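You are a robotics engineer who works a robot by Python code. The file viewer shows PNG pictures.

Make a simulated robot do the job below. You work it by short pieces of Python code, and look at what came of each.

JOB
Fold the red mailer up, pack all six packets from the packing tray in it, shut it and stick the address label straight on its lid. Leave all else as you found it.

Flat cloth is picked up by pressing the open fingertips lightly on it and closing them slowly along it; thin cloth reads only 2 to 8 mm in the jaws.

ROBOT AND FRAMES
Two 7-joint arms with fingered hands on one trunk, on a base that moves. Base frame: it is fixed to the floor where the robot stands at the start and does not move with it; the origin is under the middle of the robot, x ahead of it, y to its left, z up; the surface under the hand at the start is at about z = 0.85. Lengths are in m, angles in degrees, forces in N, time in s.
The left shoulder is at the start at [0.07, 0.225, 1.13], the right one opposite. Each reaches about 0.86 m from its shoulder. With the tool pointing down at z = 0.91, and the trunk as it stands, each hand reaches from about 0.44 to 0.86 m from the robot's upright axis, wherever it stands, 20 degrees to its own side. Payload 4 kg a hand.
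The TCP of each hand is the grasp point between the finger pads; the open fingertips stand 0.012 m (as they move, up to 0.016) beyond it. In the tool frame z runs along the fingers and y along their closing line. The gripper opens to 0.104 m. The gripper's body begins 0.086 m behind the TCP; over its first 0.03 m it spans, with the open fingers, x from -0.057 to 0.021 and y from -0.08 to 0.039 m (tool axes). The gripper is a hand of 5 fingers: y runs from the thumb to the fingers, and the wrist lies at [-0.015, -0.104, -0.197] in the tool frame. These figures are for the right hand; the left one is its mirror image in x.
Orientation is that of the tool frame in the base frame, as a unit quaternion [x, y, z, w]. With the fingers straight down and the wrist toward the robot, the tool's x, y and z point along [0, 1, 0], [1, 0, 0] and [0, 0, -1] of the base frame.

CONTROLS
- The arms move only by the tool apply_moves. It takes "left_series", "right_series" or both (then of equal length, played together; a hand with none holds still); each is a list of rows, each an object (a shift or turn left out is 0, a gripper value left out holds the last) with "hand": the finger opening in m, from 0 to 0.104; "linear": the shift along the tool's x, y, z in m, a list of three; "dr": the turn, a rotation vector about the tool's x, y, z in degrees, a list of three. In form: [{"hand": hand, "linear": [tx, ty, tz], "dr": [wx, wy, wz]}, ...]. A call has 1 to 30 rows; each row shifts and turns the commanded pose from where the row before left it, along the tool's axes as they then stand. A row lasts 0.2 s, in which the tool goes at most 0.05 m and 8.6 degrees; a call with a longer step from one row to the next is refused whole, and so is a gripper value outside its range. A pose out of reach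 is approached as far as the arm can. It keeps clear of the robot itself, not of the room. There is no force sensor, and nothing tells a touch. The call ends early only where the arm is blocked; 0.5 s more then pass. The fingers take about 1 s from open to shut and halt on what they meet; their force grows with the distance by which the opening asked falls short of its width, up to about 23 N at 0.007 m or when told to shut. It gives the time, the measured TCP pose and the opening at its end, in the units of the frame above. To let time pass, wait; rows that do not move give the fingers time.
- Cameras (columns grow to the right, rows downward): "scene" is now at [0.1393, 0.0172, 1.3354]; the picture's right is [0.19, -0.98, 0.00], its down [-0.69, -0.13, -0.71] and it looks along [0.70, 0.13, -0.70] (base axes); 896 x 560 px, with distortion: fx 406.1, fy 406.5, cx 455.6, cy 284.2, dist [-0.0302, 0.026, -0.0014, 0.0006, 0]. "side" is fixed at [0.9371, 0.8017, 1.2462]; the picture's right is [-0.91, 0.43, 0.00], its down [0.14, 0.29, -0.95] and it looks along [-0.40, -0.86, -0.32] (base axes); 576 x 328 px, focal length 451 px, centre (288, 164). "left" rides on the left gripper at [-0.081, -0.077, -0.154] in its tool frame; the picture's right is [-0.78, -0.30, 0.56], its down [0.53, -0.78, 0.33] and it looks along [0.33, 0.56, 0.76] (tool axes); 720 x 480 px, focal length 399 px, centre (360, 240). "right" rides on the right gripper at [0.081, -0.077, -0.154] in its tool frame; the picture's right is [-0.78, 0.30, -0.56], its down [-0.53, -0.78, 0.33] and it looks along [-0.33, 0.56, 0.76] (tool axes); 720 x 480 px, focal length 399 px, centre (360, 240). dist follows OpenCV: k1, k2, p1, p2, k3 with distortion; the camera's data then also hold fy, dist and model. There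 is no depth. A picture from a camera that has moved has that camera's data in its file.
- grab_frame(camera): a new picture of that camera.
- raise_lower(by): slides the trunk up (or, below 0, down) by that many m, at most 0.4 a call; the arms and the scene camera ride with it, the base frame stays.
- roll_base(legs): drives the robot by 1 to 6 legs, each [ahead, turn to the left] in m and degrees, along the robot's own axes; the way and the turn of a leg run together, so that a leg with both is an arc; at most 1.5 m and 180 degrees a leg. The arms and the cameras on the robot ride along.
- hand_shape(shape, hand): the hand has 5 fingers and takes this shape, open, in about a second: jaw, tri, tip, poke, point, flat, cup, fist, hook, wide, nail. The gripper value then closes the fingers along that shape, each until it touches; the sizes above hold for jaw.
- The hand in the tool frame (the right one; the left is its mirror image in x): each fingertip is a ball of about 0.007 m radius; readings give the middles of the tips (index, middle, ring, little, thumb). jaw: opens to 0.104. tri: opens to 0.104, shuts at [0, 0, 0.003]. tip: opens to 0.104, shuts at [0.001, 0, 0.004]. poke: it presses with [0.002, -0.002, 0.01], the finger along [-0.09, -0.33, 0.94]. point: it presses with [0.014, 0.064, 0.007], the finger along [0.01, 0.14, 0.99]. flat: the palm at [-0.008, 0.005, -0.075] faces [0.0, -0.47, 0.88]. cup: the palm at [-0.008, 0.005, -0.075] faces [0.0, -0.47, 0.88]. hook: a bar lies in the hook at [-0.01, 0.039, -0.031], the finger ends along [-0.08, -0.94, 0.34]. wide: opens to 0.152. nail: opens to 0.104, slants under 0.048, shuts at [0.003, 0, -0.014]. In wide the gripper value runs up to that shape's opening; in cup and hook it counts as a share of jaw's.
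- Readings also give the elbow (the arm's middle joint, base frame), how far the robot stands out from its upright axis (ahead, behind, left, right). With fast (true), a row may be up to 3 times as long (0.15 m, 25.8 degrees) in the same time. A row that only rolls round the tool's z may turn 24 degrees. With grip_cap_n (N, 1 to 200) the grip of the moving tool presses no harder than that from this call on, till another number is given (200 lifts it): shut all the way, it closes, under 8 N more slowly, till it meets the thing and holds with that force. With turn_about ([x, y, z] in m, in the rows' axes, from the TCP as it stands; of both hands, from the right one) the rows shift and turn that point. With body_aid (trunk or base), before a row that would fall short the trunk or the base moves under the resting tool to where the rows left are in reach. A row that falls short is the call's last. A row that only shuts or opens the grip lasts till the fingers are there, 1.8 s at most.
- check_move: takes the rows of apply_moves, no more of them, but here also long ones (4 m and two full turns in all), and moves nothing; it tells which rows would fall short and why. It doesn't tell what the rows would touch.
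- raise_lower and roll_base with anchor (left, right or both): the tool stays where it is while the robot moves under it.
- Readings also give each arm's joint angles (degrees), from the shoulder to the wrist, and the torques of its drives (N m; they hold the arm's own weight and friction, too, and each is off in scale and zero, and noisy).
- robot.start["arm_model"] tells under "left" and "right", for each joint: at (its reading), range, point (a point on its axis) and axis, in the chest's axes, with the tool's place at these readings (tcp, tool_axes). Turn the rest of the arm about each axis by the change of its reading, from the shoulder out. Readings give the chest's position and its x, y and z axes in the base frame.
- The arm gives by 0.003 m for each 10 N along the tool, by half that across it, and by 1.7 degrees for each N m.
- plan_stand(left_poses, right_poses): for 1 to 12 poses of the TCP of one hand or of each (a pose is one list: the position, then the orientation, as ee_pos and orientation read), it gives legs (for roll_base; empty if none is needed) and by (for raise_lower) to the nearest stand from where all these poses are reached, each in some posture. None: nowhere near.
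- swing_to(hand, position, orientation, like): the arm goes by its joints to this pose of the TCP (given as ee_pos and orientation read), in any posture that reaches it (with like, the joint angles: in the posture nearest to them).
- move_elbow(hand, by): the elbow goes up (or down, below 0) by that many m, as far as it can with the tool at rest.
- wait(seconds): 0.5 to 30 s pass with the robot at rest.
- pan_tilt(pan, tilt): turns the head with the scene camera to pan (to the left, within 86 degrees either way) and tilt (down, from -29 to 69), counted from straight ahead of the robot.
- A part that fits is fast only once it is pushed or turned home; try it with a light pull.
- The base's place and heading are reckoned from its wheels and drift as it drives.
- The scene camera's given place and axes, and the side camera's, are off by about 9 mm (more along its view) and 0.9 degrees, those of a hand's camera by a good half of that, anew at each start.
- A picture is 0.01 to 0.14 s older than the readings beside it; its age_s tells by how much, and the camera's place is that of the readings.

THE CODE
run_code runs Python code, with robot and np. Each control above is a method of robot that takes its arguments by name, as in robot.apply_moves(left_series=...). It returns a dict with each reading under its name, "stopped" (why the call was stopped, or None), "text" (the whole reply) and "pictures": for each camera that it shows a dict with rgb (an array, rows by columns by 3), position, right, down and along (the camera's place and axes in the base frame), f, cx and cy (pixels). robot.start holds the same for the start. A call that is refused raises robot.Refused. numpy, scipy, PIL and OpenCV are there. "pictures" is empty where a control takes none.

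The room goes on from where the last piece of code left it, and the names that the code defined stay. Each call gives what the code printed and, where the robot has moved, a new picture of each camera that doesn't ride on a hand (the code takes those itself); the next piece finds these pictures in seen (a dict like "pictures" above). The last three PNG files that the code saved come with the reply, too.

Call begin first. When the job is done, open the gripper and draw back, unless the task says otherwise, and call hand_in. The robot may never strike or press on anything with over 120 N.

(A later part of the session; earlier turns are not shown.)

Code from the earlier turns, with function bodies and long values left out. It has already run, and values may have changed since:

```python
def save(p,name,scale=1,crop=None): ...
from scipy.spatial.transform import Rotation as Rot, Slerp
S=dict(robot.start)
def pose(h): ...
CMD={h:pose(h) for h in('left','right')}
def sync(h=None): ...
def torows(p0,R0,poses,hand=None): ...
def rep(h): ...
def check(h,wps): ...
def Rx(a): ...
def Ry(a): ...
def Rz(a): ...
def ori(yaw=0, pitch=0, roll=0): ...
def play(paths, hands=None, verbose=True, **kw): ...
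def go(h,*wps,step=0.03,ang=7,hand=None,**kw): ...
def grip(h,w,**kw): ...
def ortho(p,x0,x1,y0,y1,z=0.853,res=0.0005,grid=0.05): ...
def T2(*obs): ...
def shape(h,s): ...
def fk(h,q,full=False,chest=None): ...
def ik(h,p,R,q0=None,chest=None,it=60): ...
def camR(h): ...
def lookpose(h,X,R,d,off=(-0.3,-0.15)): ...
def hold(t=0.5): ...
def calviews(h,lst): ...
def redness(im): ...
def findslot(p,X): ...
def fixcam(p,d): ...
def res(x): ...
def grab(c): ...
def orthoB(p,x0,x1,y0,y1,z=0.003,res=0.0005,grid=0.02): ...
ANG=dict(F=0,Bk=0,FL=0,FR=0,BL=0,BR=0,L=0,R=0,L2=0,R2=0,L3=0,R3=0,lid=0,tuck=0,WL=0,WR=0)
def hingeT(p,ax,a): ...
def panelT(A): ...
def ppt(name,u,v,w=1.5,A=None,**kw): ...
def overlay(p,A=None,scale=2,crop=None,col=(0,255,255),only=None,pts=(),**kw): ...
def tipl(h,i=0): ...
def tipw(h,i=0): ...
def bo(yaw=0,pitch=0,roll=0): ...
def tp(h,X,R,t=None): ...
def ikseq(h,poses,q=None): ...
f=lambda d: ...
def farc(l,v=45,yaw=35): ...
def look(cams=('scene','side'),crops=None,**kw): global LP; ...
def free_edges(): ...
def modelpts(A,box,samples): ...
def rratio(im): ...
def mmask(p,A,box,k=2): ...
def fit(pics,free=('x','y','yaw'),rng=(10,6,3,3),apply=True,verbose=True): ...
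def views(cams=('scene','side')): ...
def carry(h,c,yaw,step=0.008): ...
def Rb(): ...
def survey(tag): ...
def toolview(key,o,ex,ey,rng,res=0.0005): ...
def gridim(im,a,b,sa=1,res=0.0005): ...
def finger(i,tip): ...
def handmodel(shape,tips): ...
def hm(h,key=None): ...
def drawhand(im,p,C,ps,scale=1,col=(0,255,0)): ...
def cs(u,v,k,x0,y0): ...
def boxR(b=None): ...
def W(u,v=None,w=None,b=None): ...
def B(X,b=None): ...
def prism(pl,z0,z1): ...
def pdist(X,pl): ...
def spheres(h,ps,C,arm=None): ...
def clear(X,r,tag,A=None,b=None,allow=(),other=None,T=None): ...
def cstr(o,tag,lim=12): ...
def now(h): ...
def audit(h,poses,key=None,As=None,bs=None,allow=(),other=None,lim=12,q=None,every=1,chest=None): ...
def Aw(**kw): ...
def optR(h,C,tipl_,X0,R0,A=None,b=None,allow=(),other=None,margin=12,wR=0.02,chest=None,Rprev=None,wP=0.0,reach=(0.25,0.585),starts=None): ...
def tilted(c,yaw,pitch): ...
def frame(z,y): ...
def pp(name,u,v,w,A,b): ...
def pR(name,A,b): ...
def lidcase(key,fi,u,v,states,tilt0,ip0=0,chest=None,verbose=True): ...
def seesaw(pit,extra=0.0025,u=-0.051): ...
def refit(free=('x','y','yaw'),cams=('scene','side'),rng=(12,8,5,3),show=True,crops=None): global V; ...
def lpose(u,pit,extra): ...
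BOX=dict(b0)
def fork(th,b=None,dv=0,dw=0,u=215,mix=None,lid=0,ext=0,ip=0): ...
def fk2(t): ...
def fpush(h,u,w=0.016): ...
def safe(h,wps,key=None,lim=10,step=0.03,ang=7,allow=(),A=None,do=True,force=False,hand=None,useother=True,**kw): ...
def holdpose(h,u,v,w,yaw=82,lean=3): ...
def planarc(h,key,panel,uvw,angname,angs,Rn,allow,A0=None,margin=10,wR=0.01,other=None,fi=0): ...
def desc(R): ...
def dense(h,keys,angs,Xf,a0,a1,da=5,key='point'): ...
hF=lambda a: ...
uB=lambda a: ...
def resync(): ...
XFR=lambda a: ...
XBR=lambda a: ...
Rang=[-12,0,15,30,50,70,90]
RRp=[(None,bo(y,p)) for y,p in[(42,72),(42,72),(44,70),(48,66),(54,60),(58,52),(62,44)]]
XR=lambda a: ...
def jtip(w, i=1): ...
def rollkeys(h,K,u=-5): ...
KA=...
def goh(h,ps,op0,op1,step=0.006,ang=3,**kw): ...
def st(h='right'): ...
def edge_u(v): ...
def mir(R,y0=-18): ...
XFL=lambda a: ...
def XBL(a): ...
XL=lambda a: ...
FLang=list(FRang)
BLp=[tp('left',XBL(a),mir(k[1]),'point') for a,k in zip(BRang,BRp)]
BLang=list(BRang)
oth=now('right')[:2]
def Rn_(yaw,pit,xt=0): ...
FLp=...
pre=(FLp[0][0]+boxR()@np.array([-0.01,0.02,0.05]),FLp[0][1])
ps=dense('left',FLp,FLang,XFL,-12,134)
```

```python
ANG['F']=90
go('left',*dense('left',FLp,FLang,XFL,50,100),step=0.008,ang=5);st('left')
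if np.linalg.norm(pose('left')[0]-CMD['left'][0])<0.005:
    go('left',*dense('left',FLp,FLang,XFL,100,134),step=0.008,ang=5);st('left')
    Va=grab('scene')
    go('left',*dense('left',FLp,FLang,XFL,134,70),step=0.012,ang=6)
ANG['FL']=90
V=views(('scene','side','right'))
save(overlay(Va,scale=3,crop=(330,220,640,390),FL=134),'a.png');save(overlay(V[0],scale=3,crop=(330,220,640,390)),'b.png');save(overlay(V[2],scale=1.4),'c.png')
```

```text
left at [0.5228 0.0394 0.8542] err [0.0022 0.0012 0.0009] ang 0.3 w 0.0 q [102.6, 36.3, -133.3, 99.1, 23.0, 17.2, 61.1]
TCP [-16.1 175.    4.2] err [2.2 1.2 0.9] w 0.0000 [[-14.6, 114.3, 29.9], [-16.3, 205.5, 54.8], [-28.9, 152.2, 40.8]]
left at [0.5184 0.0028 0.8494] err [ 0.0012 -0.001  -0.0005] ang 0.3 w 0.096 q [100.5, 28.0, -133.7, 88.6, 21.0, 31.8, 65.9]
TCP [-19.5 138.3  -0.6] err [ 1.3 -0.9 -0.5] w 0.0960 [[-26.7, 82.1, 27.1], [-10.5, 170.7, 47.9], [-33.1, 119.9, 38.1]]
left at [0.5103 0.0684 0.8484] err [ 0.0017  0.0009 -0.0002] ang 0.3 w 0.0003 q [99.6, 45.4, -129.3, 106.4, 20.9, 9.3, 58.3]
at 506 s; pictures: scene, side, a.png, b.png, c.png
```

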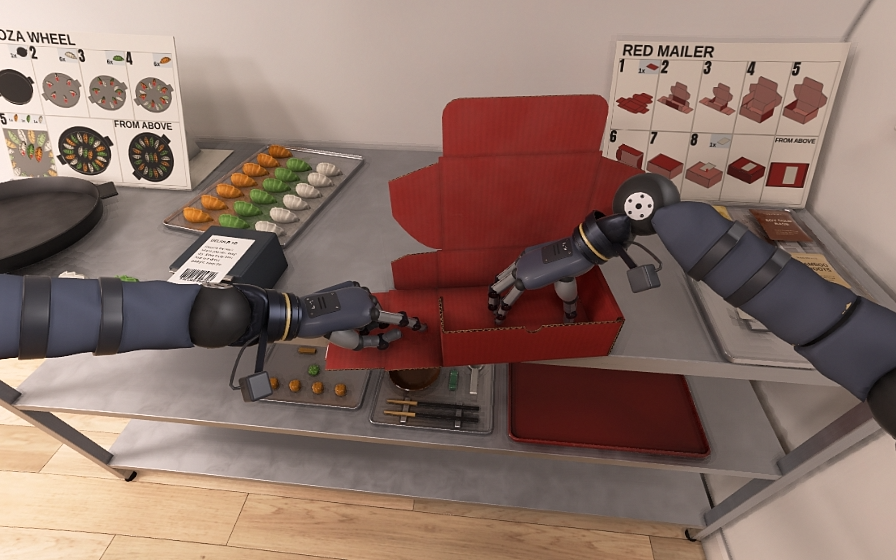

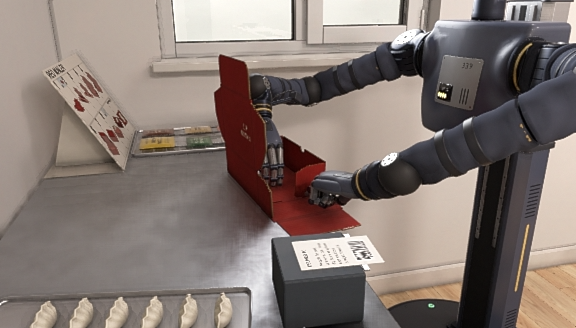

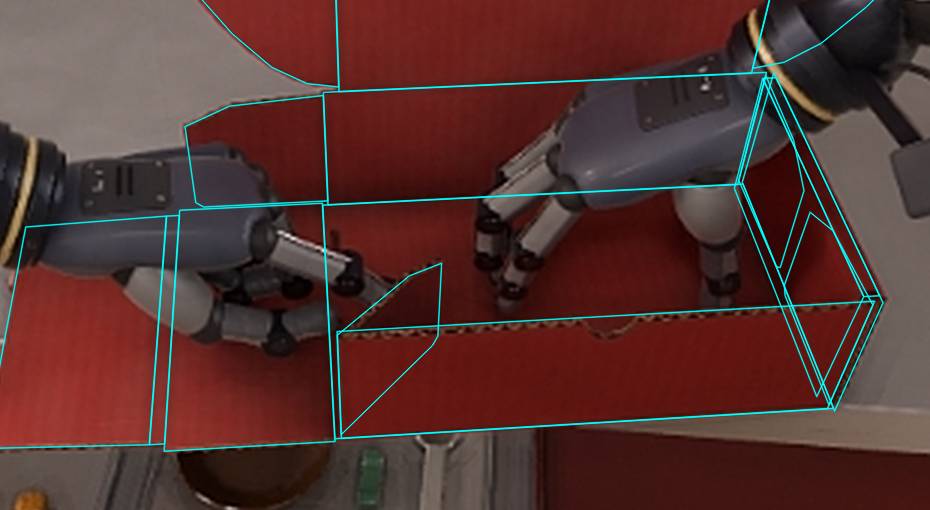

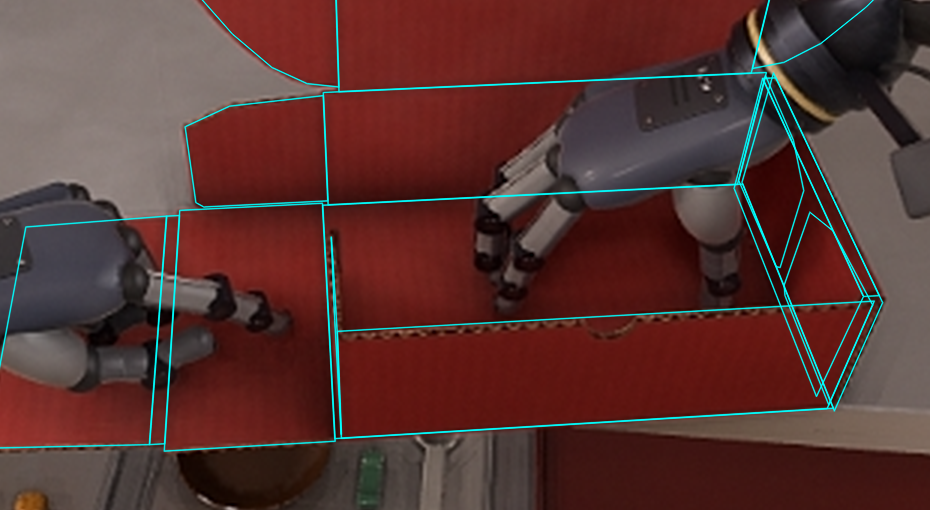

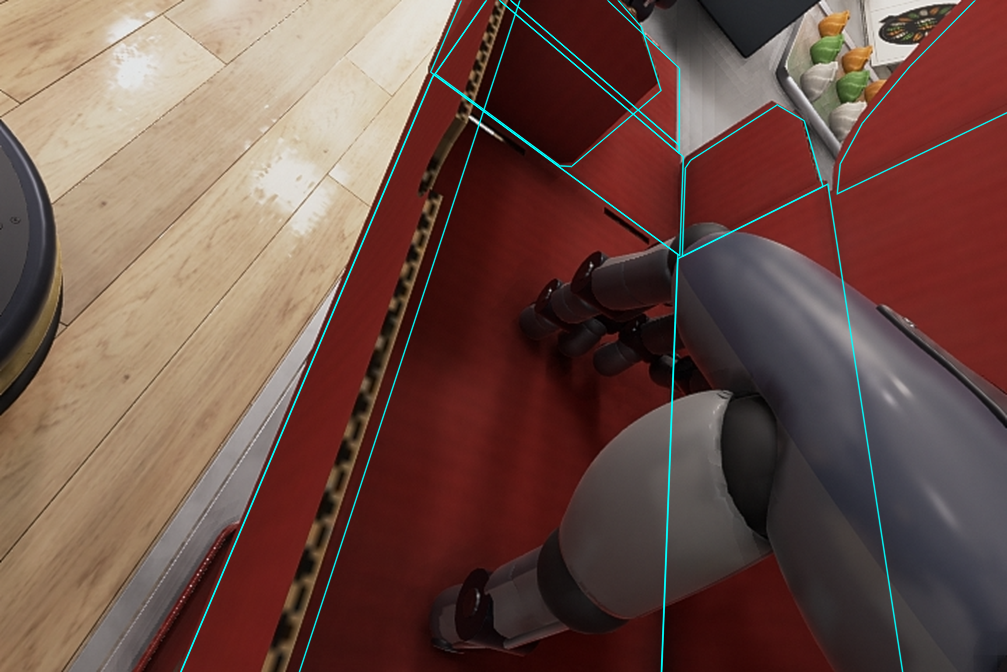

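```python
oth=now('right')[:2]
def uBL(a):
    u,v,w=uB(a);return (u,-v,w)
tab=dict(zip([-10,0,20,45,70,95,115,135],[(-52,-20,-16),(-53,-18,-20),(-58,-6,-24),(-66,6,-19),(-70,14,-12),(-72,18,-5),(-72,20,0),(-70,22,3)]))
BLp,_=planarc('left','point','BL',uBL,'BL',BLang,lambda a:Rn_(*tab[a]),[('BL',[0])],A0=Aw(Bk=89),other=oth,margin=7)
print([desc(k[1]) for k in BLp])
p,R=CMD['left']
up=(p+boxR()@np.array([0,0.03,0.05]),R)
pre=(BLp[0][0]+boxR()@np.array([-0.0,0.05,0.02]),BLp[0][1])
q=audit('left',[up,pre]+BLp,'point',As=[Aw(),Aw()]+[Aw(BL=a) for a in BLang],other=oth,allow=[('BL',[0])],lim=15)
ps=dense('left',BLp,BLang,XBL,-10,133)
print(check('left',[up,pre]+ps[::4]+[ps[-1]])[:300])
safe('left',[up,pre,BLp[0]],'point',lim=4,do=False)
```

```text
['yaw -44 pitch -17 xtilt -24', 'yaw -47 pitch -17 xtilt -24', 'yaw -53 pitch -12 xtilt -24', 'yaw -60 pitch -3 xtilt -22', 'yaw -65 pitch 6 xtilt -17', 'yaw -69 pitch 12 xtilt -11', 'yaw -71 pitch 16 xtilt -6', 'yaw -70 pitch 20 xtilt -1']
0 [0.509 0.097 0.899]  [ 113   48 -138  109   21   14   64] 
1 [0.609 0.145 0.904]  [ 109   18 -146   56   -8   62  140] 
2 [0.608 0.095 0.884]  [ 107   13 -145   56   -7   57  142] BL/idxP:4
3 [0.6   0.099 0.885]  [ 107   13 -145   56   -8   60  140] BL/idxP:6
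4 [0.582 0.098 0.88 ]  [ 108   18 -143   64   -8   54  135] BL/idxP:6 L/idx:15
5 [0.563 0.087 0.873]  [ 109   24 -139   75   -8   44  127] BL/idxP:6
6 [0.55  0.069 0.868]  [ 107   29 -135   83   -9   35  119] BL/idxP:7
7 [0.547 0.044 0.865]  [ 104   31 -131   88  -10   27  112] BL/idxP:7
8 [0.552 0.024 0.862]  [ 101   31 -127   90  -12   21  107] BL/idxP:7 FL/thb:14
9 [0.562 0.005 0.859]  [  98   31 -123   91  -13   14  103] BL/idxP:8 FL/thb:9
every row is in reach
left fingertips at the last pose, as now bent (base frame): [[0.566, -0.053, 0.881], [0.561, 0.035, 0.911], [0.575, 0.044, 0.913], [0.586, 0.05, 0.917], [0.55, -0.017, 0.896]]
left clear: BL/thb:6@0.96 
  NOT MOVED
at 506 s; pictures: scene, side
```

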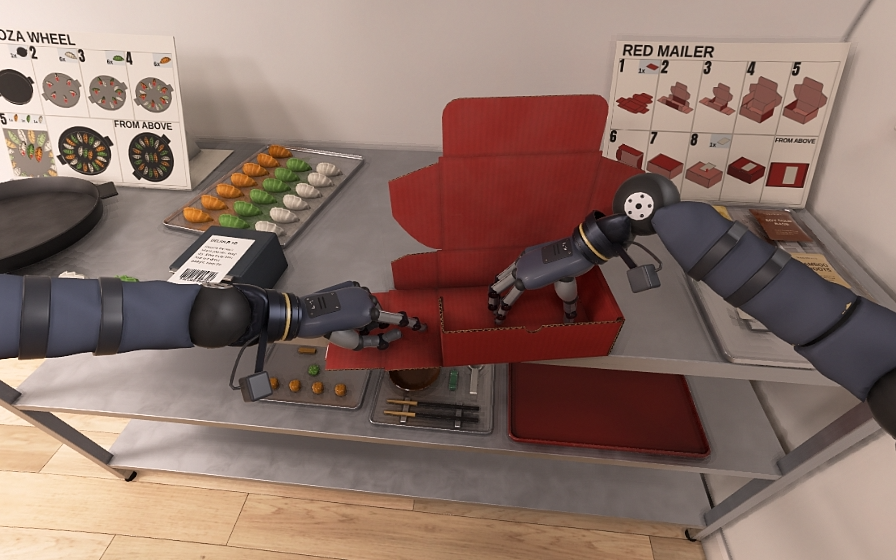

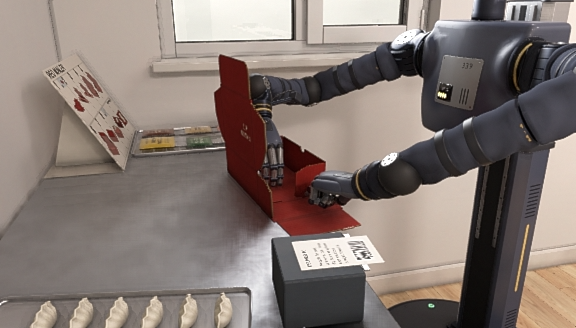

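```python
go('left',up,pre);sync('left')
go('left',BLp[0],step=0.012);st('left')
Va=grab('side')
go('left',*dense('left',BLp,BLang,XBL,-10,45),step=0.008,ang=4);st('left')
ANG['BL']=45
V=views(('scene','side','left'))
save(Va,'a.png',4,(200,100,400,280));save(overlay(V[0],scale=3,crop=(280,140,640,390)),'b.png');save(V[2],'c.png',1.3)
```

```text
left at [0.6107 0.1449 0.9038] err [ 0.0018 -0.0003 -0.0005] ang 0.4 w 0.0003 q [108.3, 18.6, -144.3, 54.9, -9.6, 62.2, 140.2]
left at [0.6076 0.0945 0.8869] err [-0.     -0.0007  0.0026] ang 0.5 w 0.0003 q [104.3, 16.6, -136.0, 56.1, -18.6, 58.3, 147.5]
TCP [ 67.4 232.2  36.9] err [-0.  -0.7  2.6] w 0.0003 [[96.5, 175.4, 26.8], [95.8, 247.6, 86.3], [87.6, 198.7, 59.1]]
left at [0.5624 0.0871 0.8729] err [-0.0009  0.0002 -0.0005] ang 0.4 w 0.0957 q [102.1, 29.2, -126.3, 75.4, -26.8, 46.1, 137.8]
TCP [ 22.4 223.7  22.9] err [-0.9  0.2 -0.5] w 0.0957 [[41.9, 163.5, 25.0], [45.5, 242.5, 73.8], [33.0, 191.7, 52.6]]
at 512 s; pictures: scene, side, a.png, b.png, c.png
```

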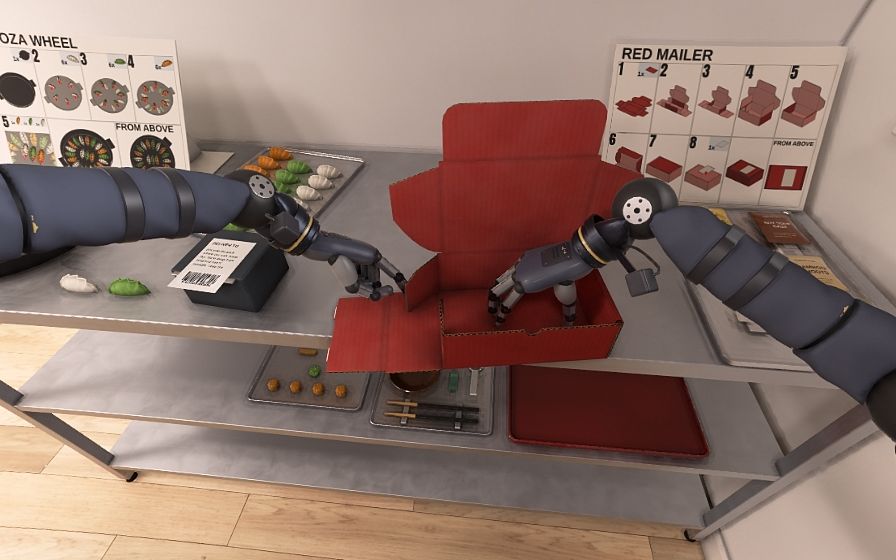

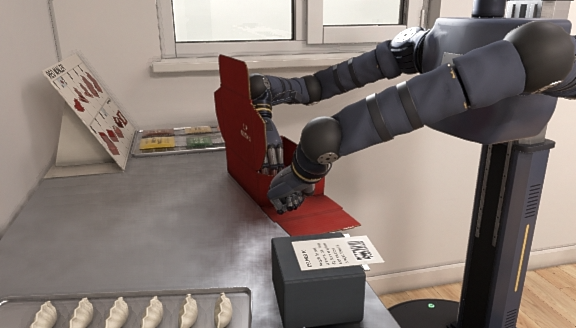

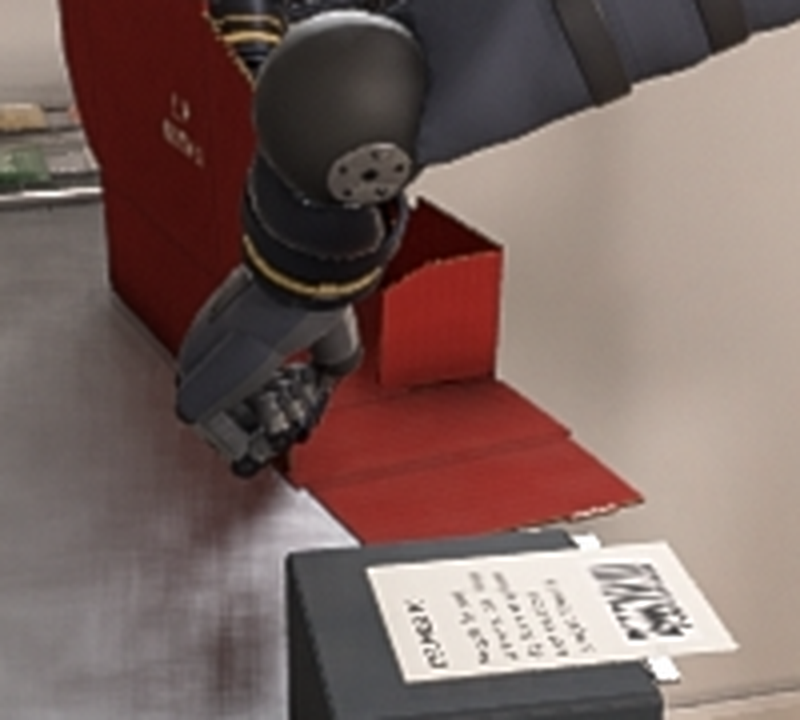

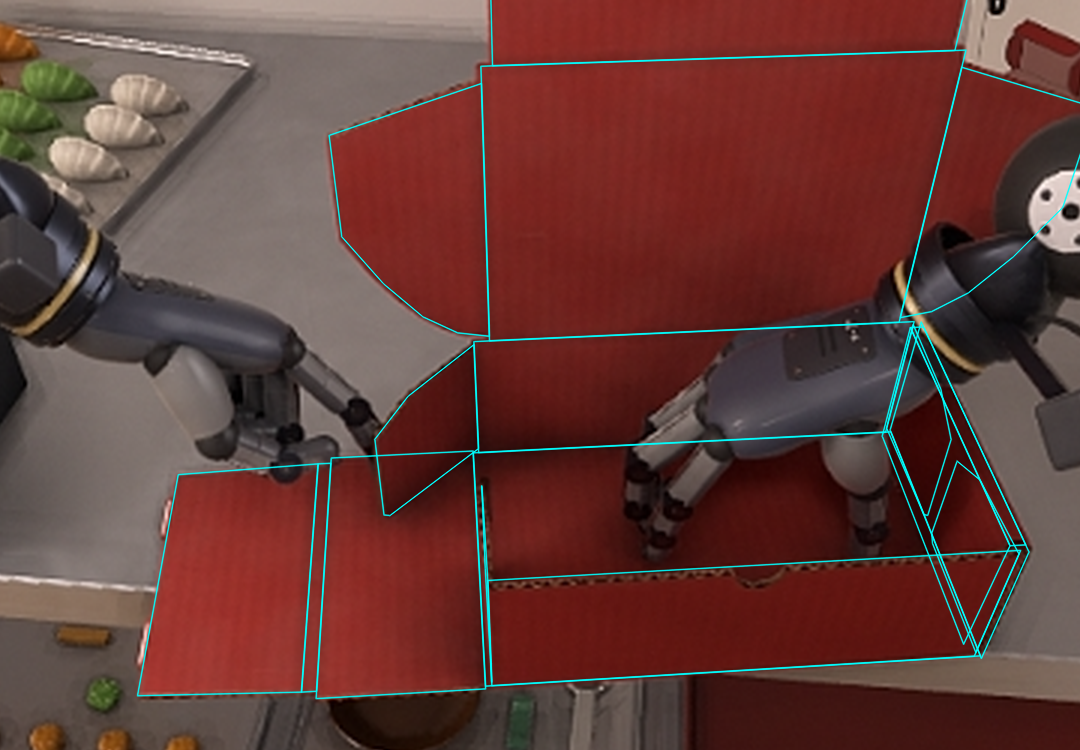

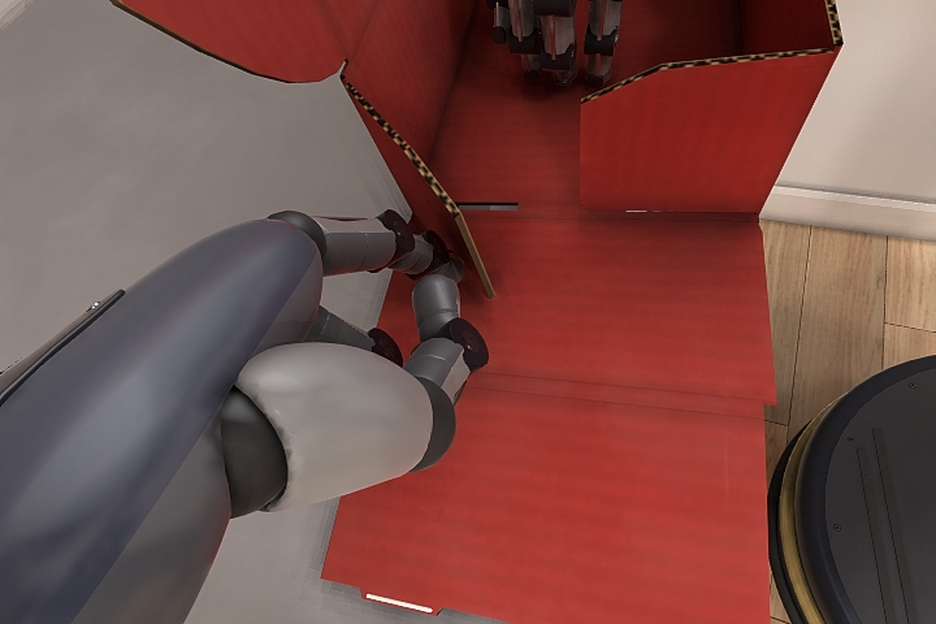

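```python
go('left',*dense('left',BLp,BLang,XBL,45,100),step=0.008,ang=5);st('left')
if np.linalg.norm(pose('left')[0]-CMD['left'][0])<0.005:
    go('left',*dense('left',BLp,BLang,XBL,100,134),step=0.008,ang=5);st('left')
    Va=grab('scene')
    go('left',*dense('left',BLp,BLang,XBL,134,70),step=0.012,ang=6)
ANG['BL']=90
V=views(('scene','side','left'))
save(overlay(Va,scale=3,crop=(330,220,640,390),BL=134),'a.png');save(V[0],'b.png',4,(380,220,560,390));save(V[2],'c.png',1.3)
```

```text
left at [0.5466 0.0407 0.8649] err [-0.0009  0.0014  0.0009] ang 0.1 w 0.0 q [96.8, 34.9, -119.5, 89.0, -30.5, 27.2, 125.0]
TCP [  7.7 176.9  14.9] err [-1.   1.4  0.9] w 0.0000 [[19.0, 115.5, 32.0], [17.4, 202.5, 67.2], [5.7, 149.7, 50.7]]
left at [0.5591 0.0074 0.8579] err [-0.0018  0.0014 -0.0009] ang 0.5 w 0.0961 q [92.2, 33.7, -115.9, 91.0, -33.4, 16.6, 118.6]
TCP [ 21.  143.9   7.9] err [-1.8  1.4 -0.9] w 0.0961 [[27.7, 84.8, 29.2], [21.5, 172.3, 59.6], [12.2, 118.8, 44.2]]
left at [0.5491 0.0696 0.8676] err [-0.0013  0.001  -0.0005] ang 0.3 w 0.0 q [99.9, 33.5, -123.1, 83.4, -27.4, 37.2, 130.5]
at 521 s; pictures: scene, side, a.png, b.png, c.png
```

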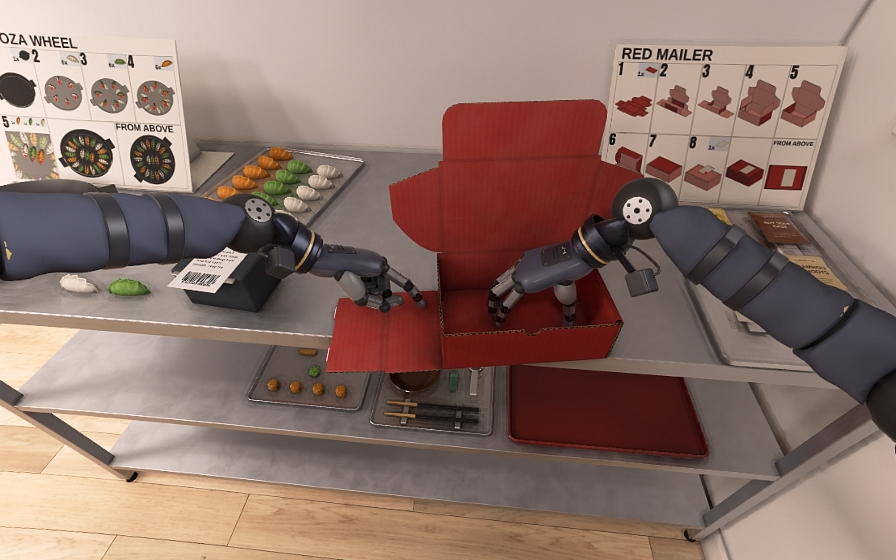

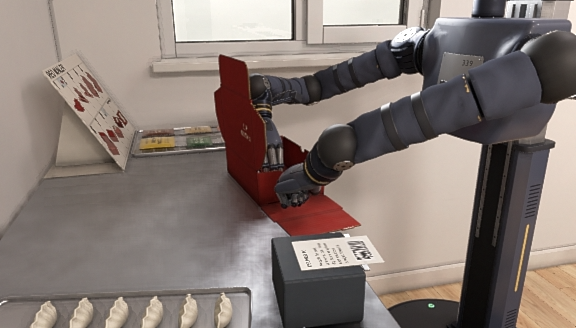

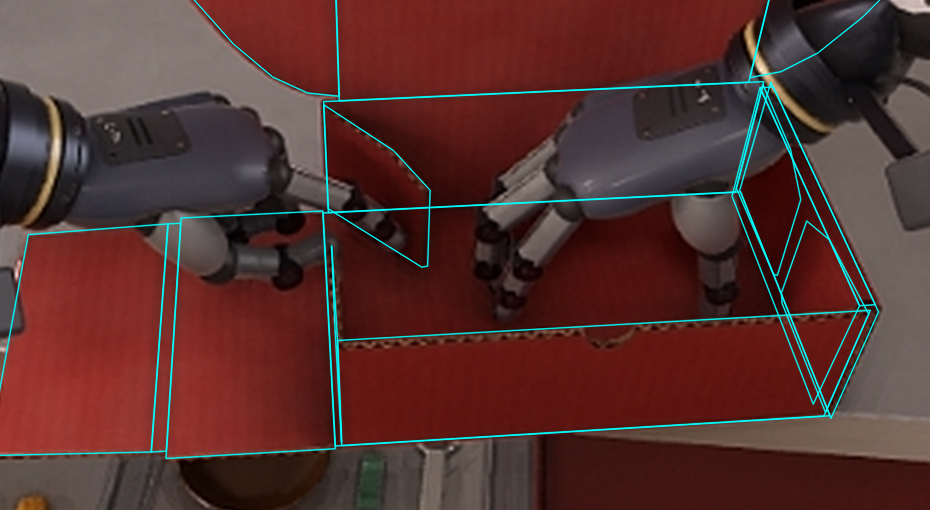

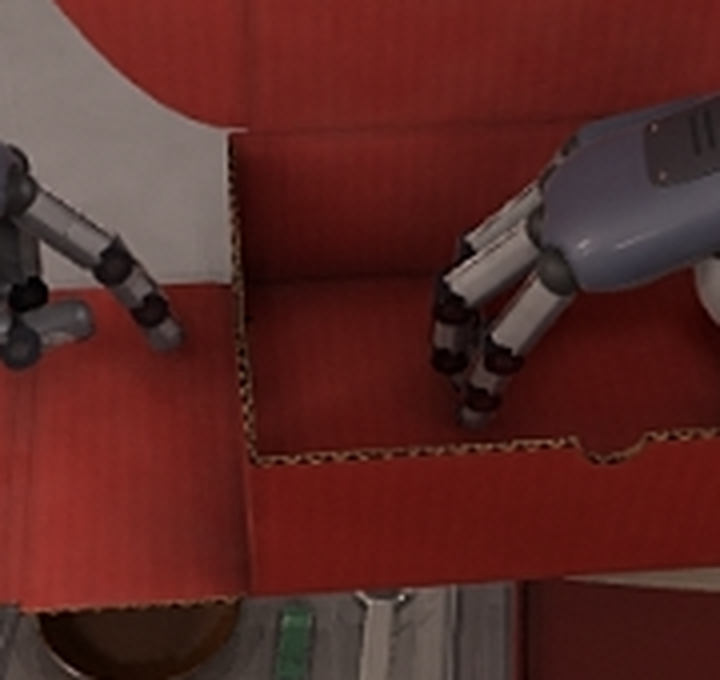

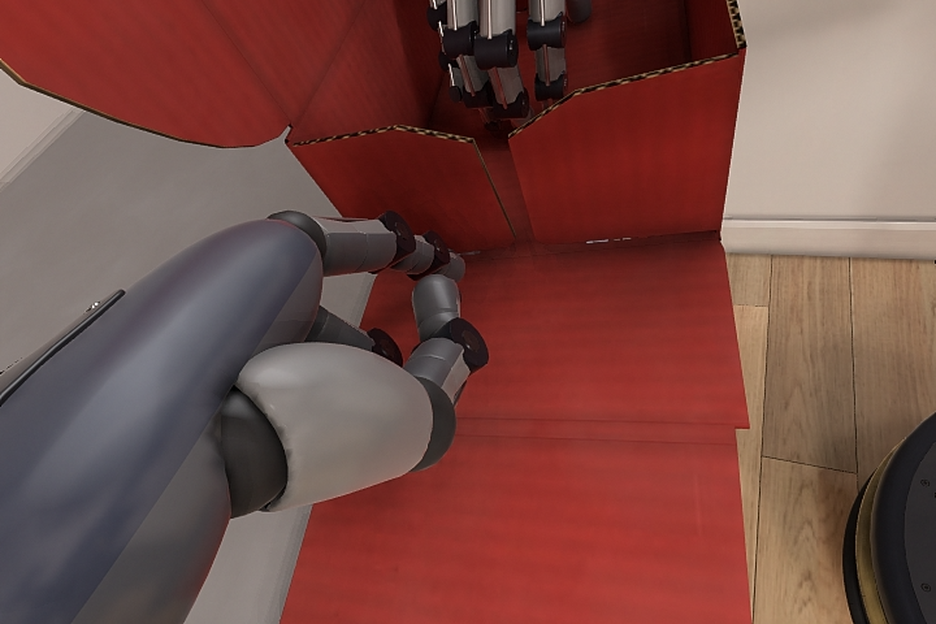

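```python
p,R=CMD['left']
safe('left',[(p+boxR()@np.array([-0.01,0.03,0.05]),R),(W(-0.09,0.26,0.06),bo(-60,35))],'point',lim=5)
p,R=CMD['right']
go('right',(p+[0,0,0.028],R),step=0.01)
resync();grip('right',0.045)
safe('right',[holdpose('right',-0.004,-0.046,0.028,84,0),holdpose('right',-0.004,-0.046,0.017,84,0)],('jaw',0.045),lim=3,allow=[('base',[0,1,2,3,4]),('table',[0,1,2,3,4])],step=0.02)
go('right',holdpose('right',-0.004,-0.046,0.002,84,0),step=0.004);st()
refit(('x','y','yaw'),cams=('scene','side','left'),rng=(8,5,3),show=False)
LLp=[tp('left',XL(a),mir(k[1]),'point') for a,k in zip(Rang,RRp)]
pre=(LLp[0][0]+boxR()@np.array([-0.045,0.02,-0.005]),LLp[0][1])
pre0=(pre[0]+np.array([-0.0,0.0,0.06]),bo(-48,60))
ps=dense('left',LLp,Rang,XL,-12,88)
print(check('left',[pre0,pre]+ps[::4]+[ps[-1]])[:400])
safe('left',[pre0,pre,LLp[0]],'point',lim=4,do=False)
```

```text
left clear:  
left at [0.4496 0.1286 0.9114] err [-0.0014  0.0024  0.0014] ang 0.5 w 0.0 q [77.6, 73.4, -100.8, 124.3, -28.7, 7.8, 100.0]
right at [ 0.5247 -0.1613  0.8808] err [-0.002  -0.0013  0.0018] ang 0.2 w 0.0909 q [57.0, 45.4, -52.8, 96.0, 92.0, -75.1, -40.8]
right w 0.044
right clear:  
right at [ 0.5288 -0.1809  0.864 ] err [-0.0006  0.001  -0.003 ] ang 0.2 w 0.0445 q [55.4, 46.4, -52.2, 92.9, 93.7, -75.7, -47.1]
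right at [ 0.5308 -0.1818  0.8649] err [0.0014 0.0001 0.0129] ang 0.2 w 0.046 q [55.3, 45.9, -52.1, 92.1, 93.6, -75.5, -47.6]
TCP [ -2.6 -45.9  14.9] err [ 1.4  0.1 12.9] w 0.0460 [[-6.2, -16.1, 10.7], [11.2, -18.2, 11.4], [-6.2, -78.2, 11.9]]
fit n [193, 234, 172] med 0.59 c [ 0.5348 -0.1362  0.85  ] yaw -1.20 {}
every row is in reach
left fingertips at the last pose, as now bent (base frame): [[0.47, -0.005, 0.915], [0.45, 0.086, 0.907], [0.462, 0.097, 0.908], [0.471, 0.106, 0.912], [0.448, 0.03, 0.912]]
left clear: L/idxP:11@0.95 L2/idxP:12@0.95 L3/idxP:13@0.95 
  NOT MOVED
at 527 s; pictures: scene, side
```

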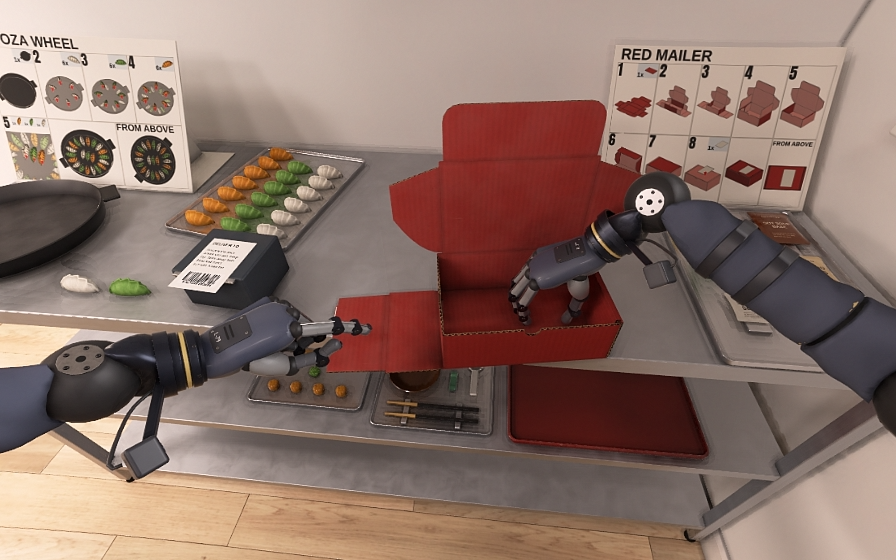

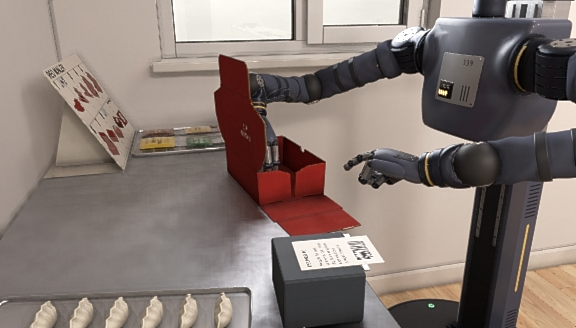

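```python
go('left',pre0,pre);sync('left')
go('left',LLp[0],step=0.012);st('left')
go('left',*dense('left',LLp,Rang,XL,-12,45),step=0.008,ang=5);st('left')
ANG['L']=45
V=views(('scene','side','left'))
save(overlay(V[0],scale=3,crop=(280,180,640,420)),'a.png');save(V[2],'c.png',1.3)
```

```text
left at [0.4217 0.0921 0.7667] err [-0.0007  0.0018  0.0023] ang 0.5 w 0.0 q [-15.8, 26.5, -22.0, 97.0, -10.1, 41.7, 28.3]
left at [0.4664 0.0685 0.7681] err [-0.0006 -0.0008 -0.0013] ang 0.2 w 0.0 q [-7.4, 23.6, -25.4, 92.3, -11.1, 37.9, 30.1]
TCP [-72.6 203.2 -81.9] err [-0.6 -0.8 -1.3] w 0.0000 [[-67.8, 180.1, -23.2], [-109.1, 248.3, -70.9], [-95.9, 200.7, -43.5]]
left at [0.464  0.0666 0.8332] err [-0.0011 -0.002  -0.0027] ang 0.3 w 0.0 q [3.8, 43.0, -36.4, 108.6, -10.8, 20.3, 47.3]
TCP [-75.  201.3 -16.8] err [-1.  -2.  -2.7] w 0.0000 [[-67.1, 169.0, 38.6], [-100.9, 249.8, 4.6], [-93.9, 197.1, 23.8]]
at 535 s; pictures: scene, side, a.png, c.png
```

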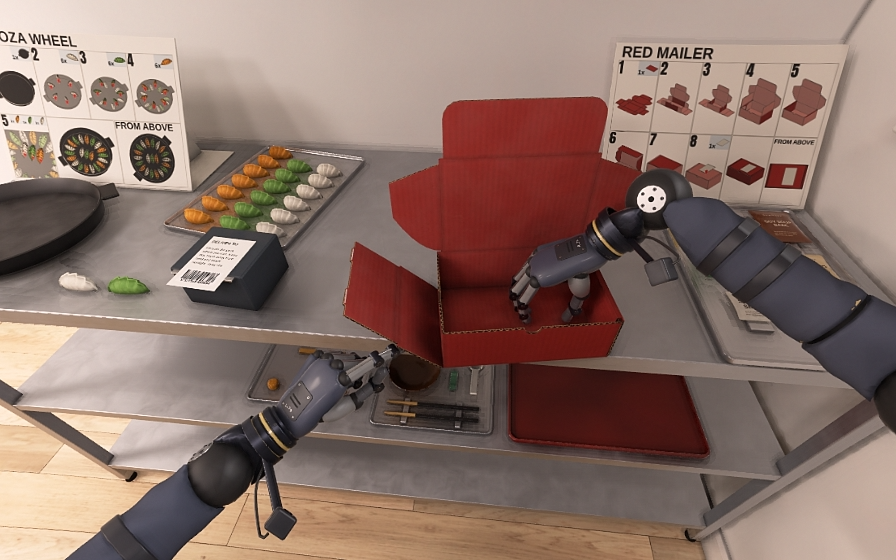

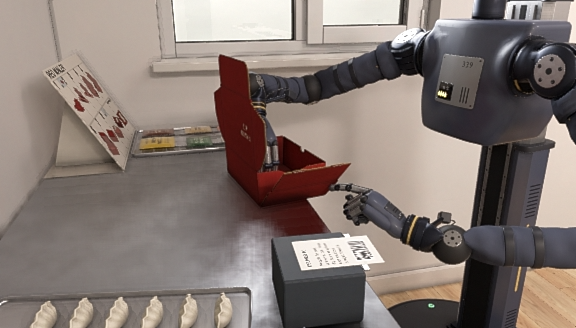

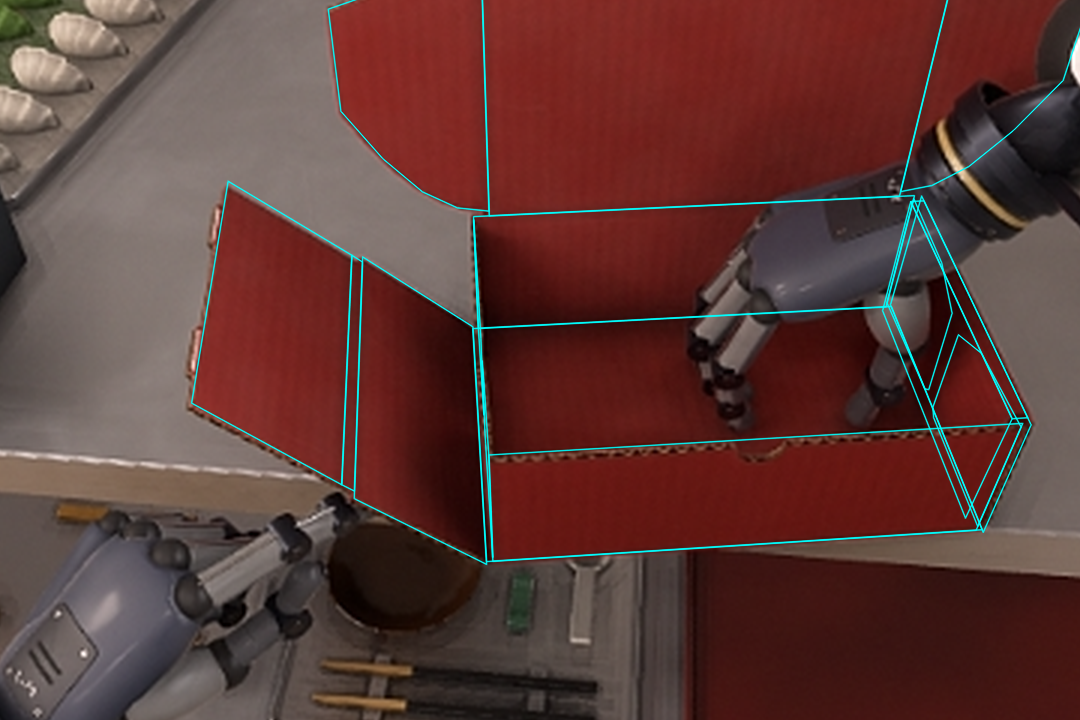

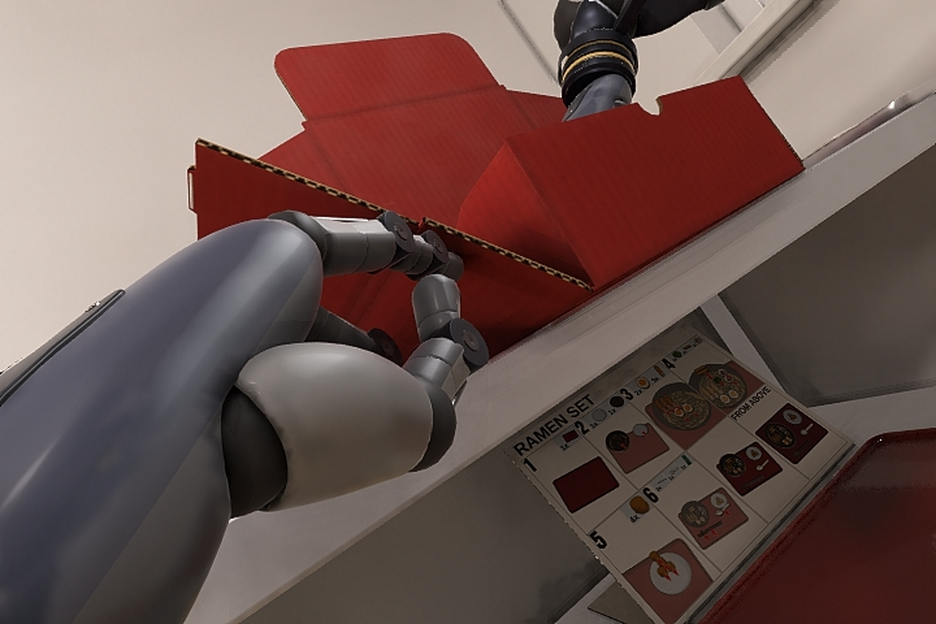

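```python
go('left',*dense('left',LLp,Rang,XL,45,88),step=0.008,ang=5);st('left')
go('left',*dense('left',LLp,Rang,XL,88,38),step=0.012,ang=6)
p,R=CMD['left']
go('left',(p+boxR()@np.array([-0.02,0.05,0.02]),R),step=0.02)
ANG['L']=53
refit(('x','y','yaw','L'),cams=('scene','side','left'),rng=(8,5,3),show=False)
def rollkeys(h,K,u=-5):
    s=1 if h=='right' else -1
    out=[]
    for (v,w,yaw,pit,op) in K:
        R=bo(s*yaw,pit);t=jtip(op,0).copy();t[0]=0
        out.append(((W(u/1000,-s*v/1000,w/1000)-R@t,R),op))
    return out
KL=[(245,92,60,58,0.02),(216,110,62,58,0.02),(178,133,70,56,0.02),(130,143,80,46,0.03),(92,138,86,36,0.05),(67,115,90,27,0.060),(57,89,90,20,0.067),(63,60,90,14,0.058),(79,37,90,9,0.040)]
kl=rollkeys('left',KL,u=-2)
KAl=[Aw(L=a['R'],L2=a['R2'],L3=a['R3']) for a in KA]
q=S['left_joint angles'];oth=now('right')[:2]
for (ps,op),A in zip(kl,KAl):
    q=audit('left',[ps],('jaw',op),As=A,other=oth,q=q,lim=22)
p,R=CMD['left']
pre=(kl[0][0][0]+boxR()@np.array([-0.035,0.035,0.01]),kl[0][0][1])
print(check('left',[(p+[-0.01,0.01,0.07],R),pre]+[k[0] for k in kl])[:400])
```

```text
left at [0.462  0.0408 0.8697] err [-0.0009 -0.0002 -0.0021] ang 0.4 w 0.0 q [45.8, 56.9, -75.2, 117.3, -10.6, 3.4, 69.2]
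TCP [-76.5 175.4  19.7] err [-0.9 -0.2 -2.1] w 0.0000 [[-67.8, 129.0, 64.0], [-90.3, 220.3, 55.5], [-90.0, 164.1, 61.1]]
left at [0.4664 0.0686 0.8256] err [ 0.0012 -0.0026 -0.0026] ang 0.4 w 0.0 q [0.5, 39.8, -33.5, 107.0, -10.4, 22.4, 44.1]
left at [0.4483 0.1212 0.8455] err [ 0.002  -0.0004 -0.0027] ang 0.3 w 0.0 q [-6.9, 46.6, -24.9, 111.3, -9.2, 26.4, 47.5]
fit n [202, 209, 248] med 0.66 c [ 0.5348 -0.1359  0.85  ] yaw -1.31 {'L': np.float64(55.2)}
0 [0.533 0.119 0.932]  [ 32  57 -48 104 -12  25  73] 
0 [0.533 0.09  0.95 ]  [ 38  55 -52 106 -14  23  77] L3/midP:-1
0 [0.533 0.053 0.974]  [ 51  52 -62 103 -18  26  86] L3/idx:-8
0 [0.533 0.01  0.982]  [ 70  46 -78  97 -26  32 100] L3/idx:3
0 [ 0.534 -0.017  0.974]  [ 81  39 -87  91 -32  37 109] L3/idx:0
0 [ 0.535 -0.036  0.952]  [ 87  32 -94  86 -36  41 113] L3/idx:-4 L2/thb:5 L/thb:5 BL/thb:19 FL/thb:19
0 [ 0.535 -0.041  0.929]  [ 90  29 -99  85 -41  40 118] L3/idx:-1 L/thb:4 FL/thb:8 L2/thb:8 BL/thb:9
0 [ 0.535 -0.039  0.905]  [  92   26 -104   84  -44   40  122] L3/idx:-2 L/thb:3 FL/thb:6 BL/thb:8 L2/thbP:12
0 [ 0.535 -0.032  0.887]  [  94   24 -108   83  -46   40  124] L3/mid:-3 L/thb:1 FL/thb:5 BL/thb:6 L2/thbP:17
every row is in reach
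left fingertips at the last pose, as now bent (base frame): [[0.519, -0.094, 0.897], [0.543, -0.017, 0.943], [0.559, -0.014, 0.947], [0.571, -0.013, 0.952], [0.515, -0.059, 0.919]]
at 541 s; pictures: scene, side
```

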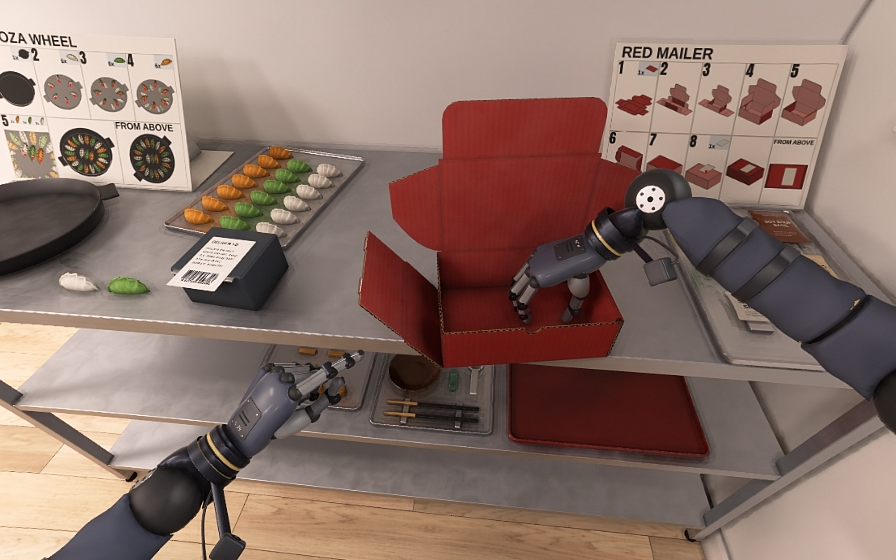

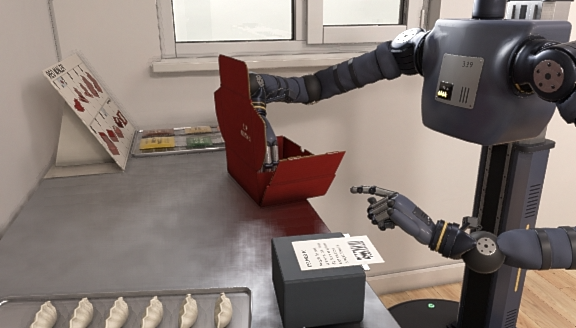

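```python
safe('left',[(p+[-0.01,0.01,0.07],R),pre],'point',lim=8)
shape('left','jaw');grip('left',0.02)
sync('left')
safe('left',[kl[0][0]],('jaw',0.02),lim=5,step=0.02)
sync('left')
go('left',kl[1][0],kl[2][0],step=0.01,ang=4)
go('left',kl[3][0],step=0.01,ang=4,hand=0.03)
go('left',kl[4][0],step=0.008,ang=3,hand=0.05)
go('left',kl[5][0],step=0.008,ang=3,hand=0.060)
st('left')
V=views(('scene','side','left'))
save(V[0],'a.png',4,(340,170,600,400)); save(V[2],'c.png',1.3)
```

```text
left clear:  
left at [0.499  0.1547 0.9385] err [ 0.0002  0.     -0.0037] ang 0.3 w 0.0 q [21.9, 63.8, -39.1, 109.5, -8.5, 28.6, 70.8]
left w 0.0198
left clear:  
left at [0.5336 0.1182 0.9332] err [ 0.0006 -0.0007  0.001 ] ang 0.3 w 0.0202 q [31.5, 56.2, -46.9, 104.0, -13.7, 25.9, 74.4]
left at [0.5333 0.0525 0.9732] err [ 0.0002 -0.0005 -0.0003] ang 0.5 w 0.0202 q [50.5, 51.6, -61.5, 102.9, -19.7, 26.0, 87.1]
left at [0.5327 0.0105 0.9813] err [-0.0005  0.     -0.0005] ang 0.4 w 0.0297 q [69.1, 45.6, -76.6, 96.9, -27.7, 32.2, 101.4]
left at [ 0.5327 -0.0175  0.9736] err [-0.0009 -0.0002  0.0001] ang 0.2 w 0.0516 q [79.9, 38.7, -85.9, 91.1, -33.9, 37.7, 110.2]
left at [ 0.535  -0.035   0.9513] err [-0.      0.0006 -0.0011] ang 0.4 w 0.0603 q [85.4, 32.4, -92.1, 86.2, -38.4, 41.3, 114.7]
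TCP [ -2.  100.8 101.3] err [-0.   0.6 -1.1] w 0.0603 [[-7.8, 64.9, 114.7], [8.8, 66.9, 114.1], [-2.1, 133.4, 81.9]]
at 553 s; pictures: scene, side, a.png, c.png
```

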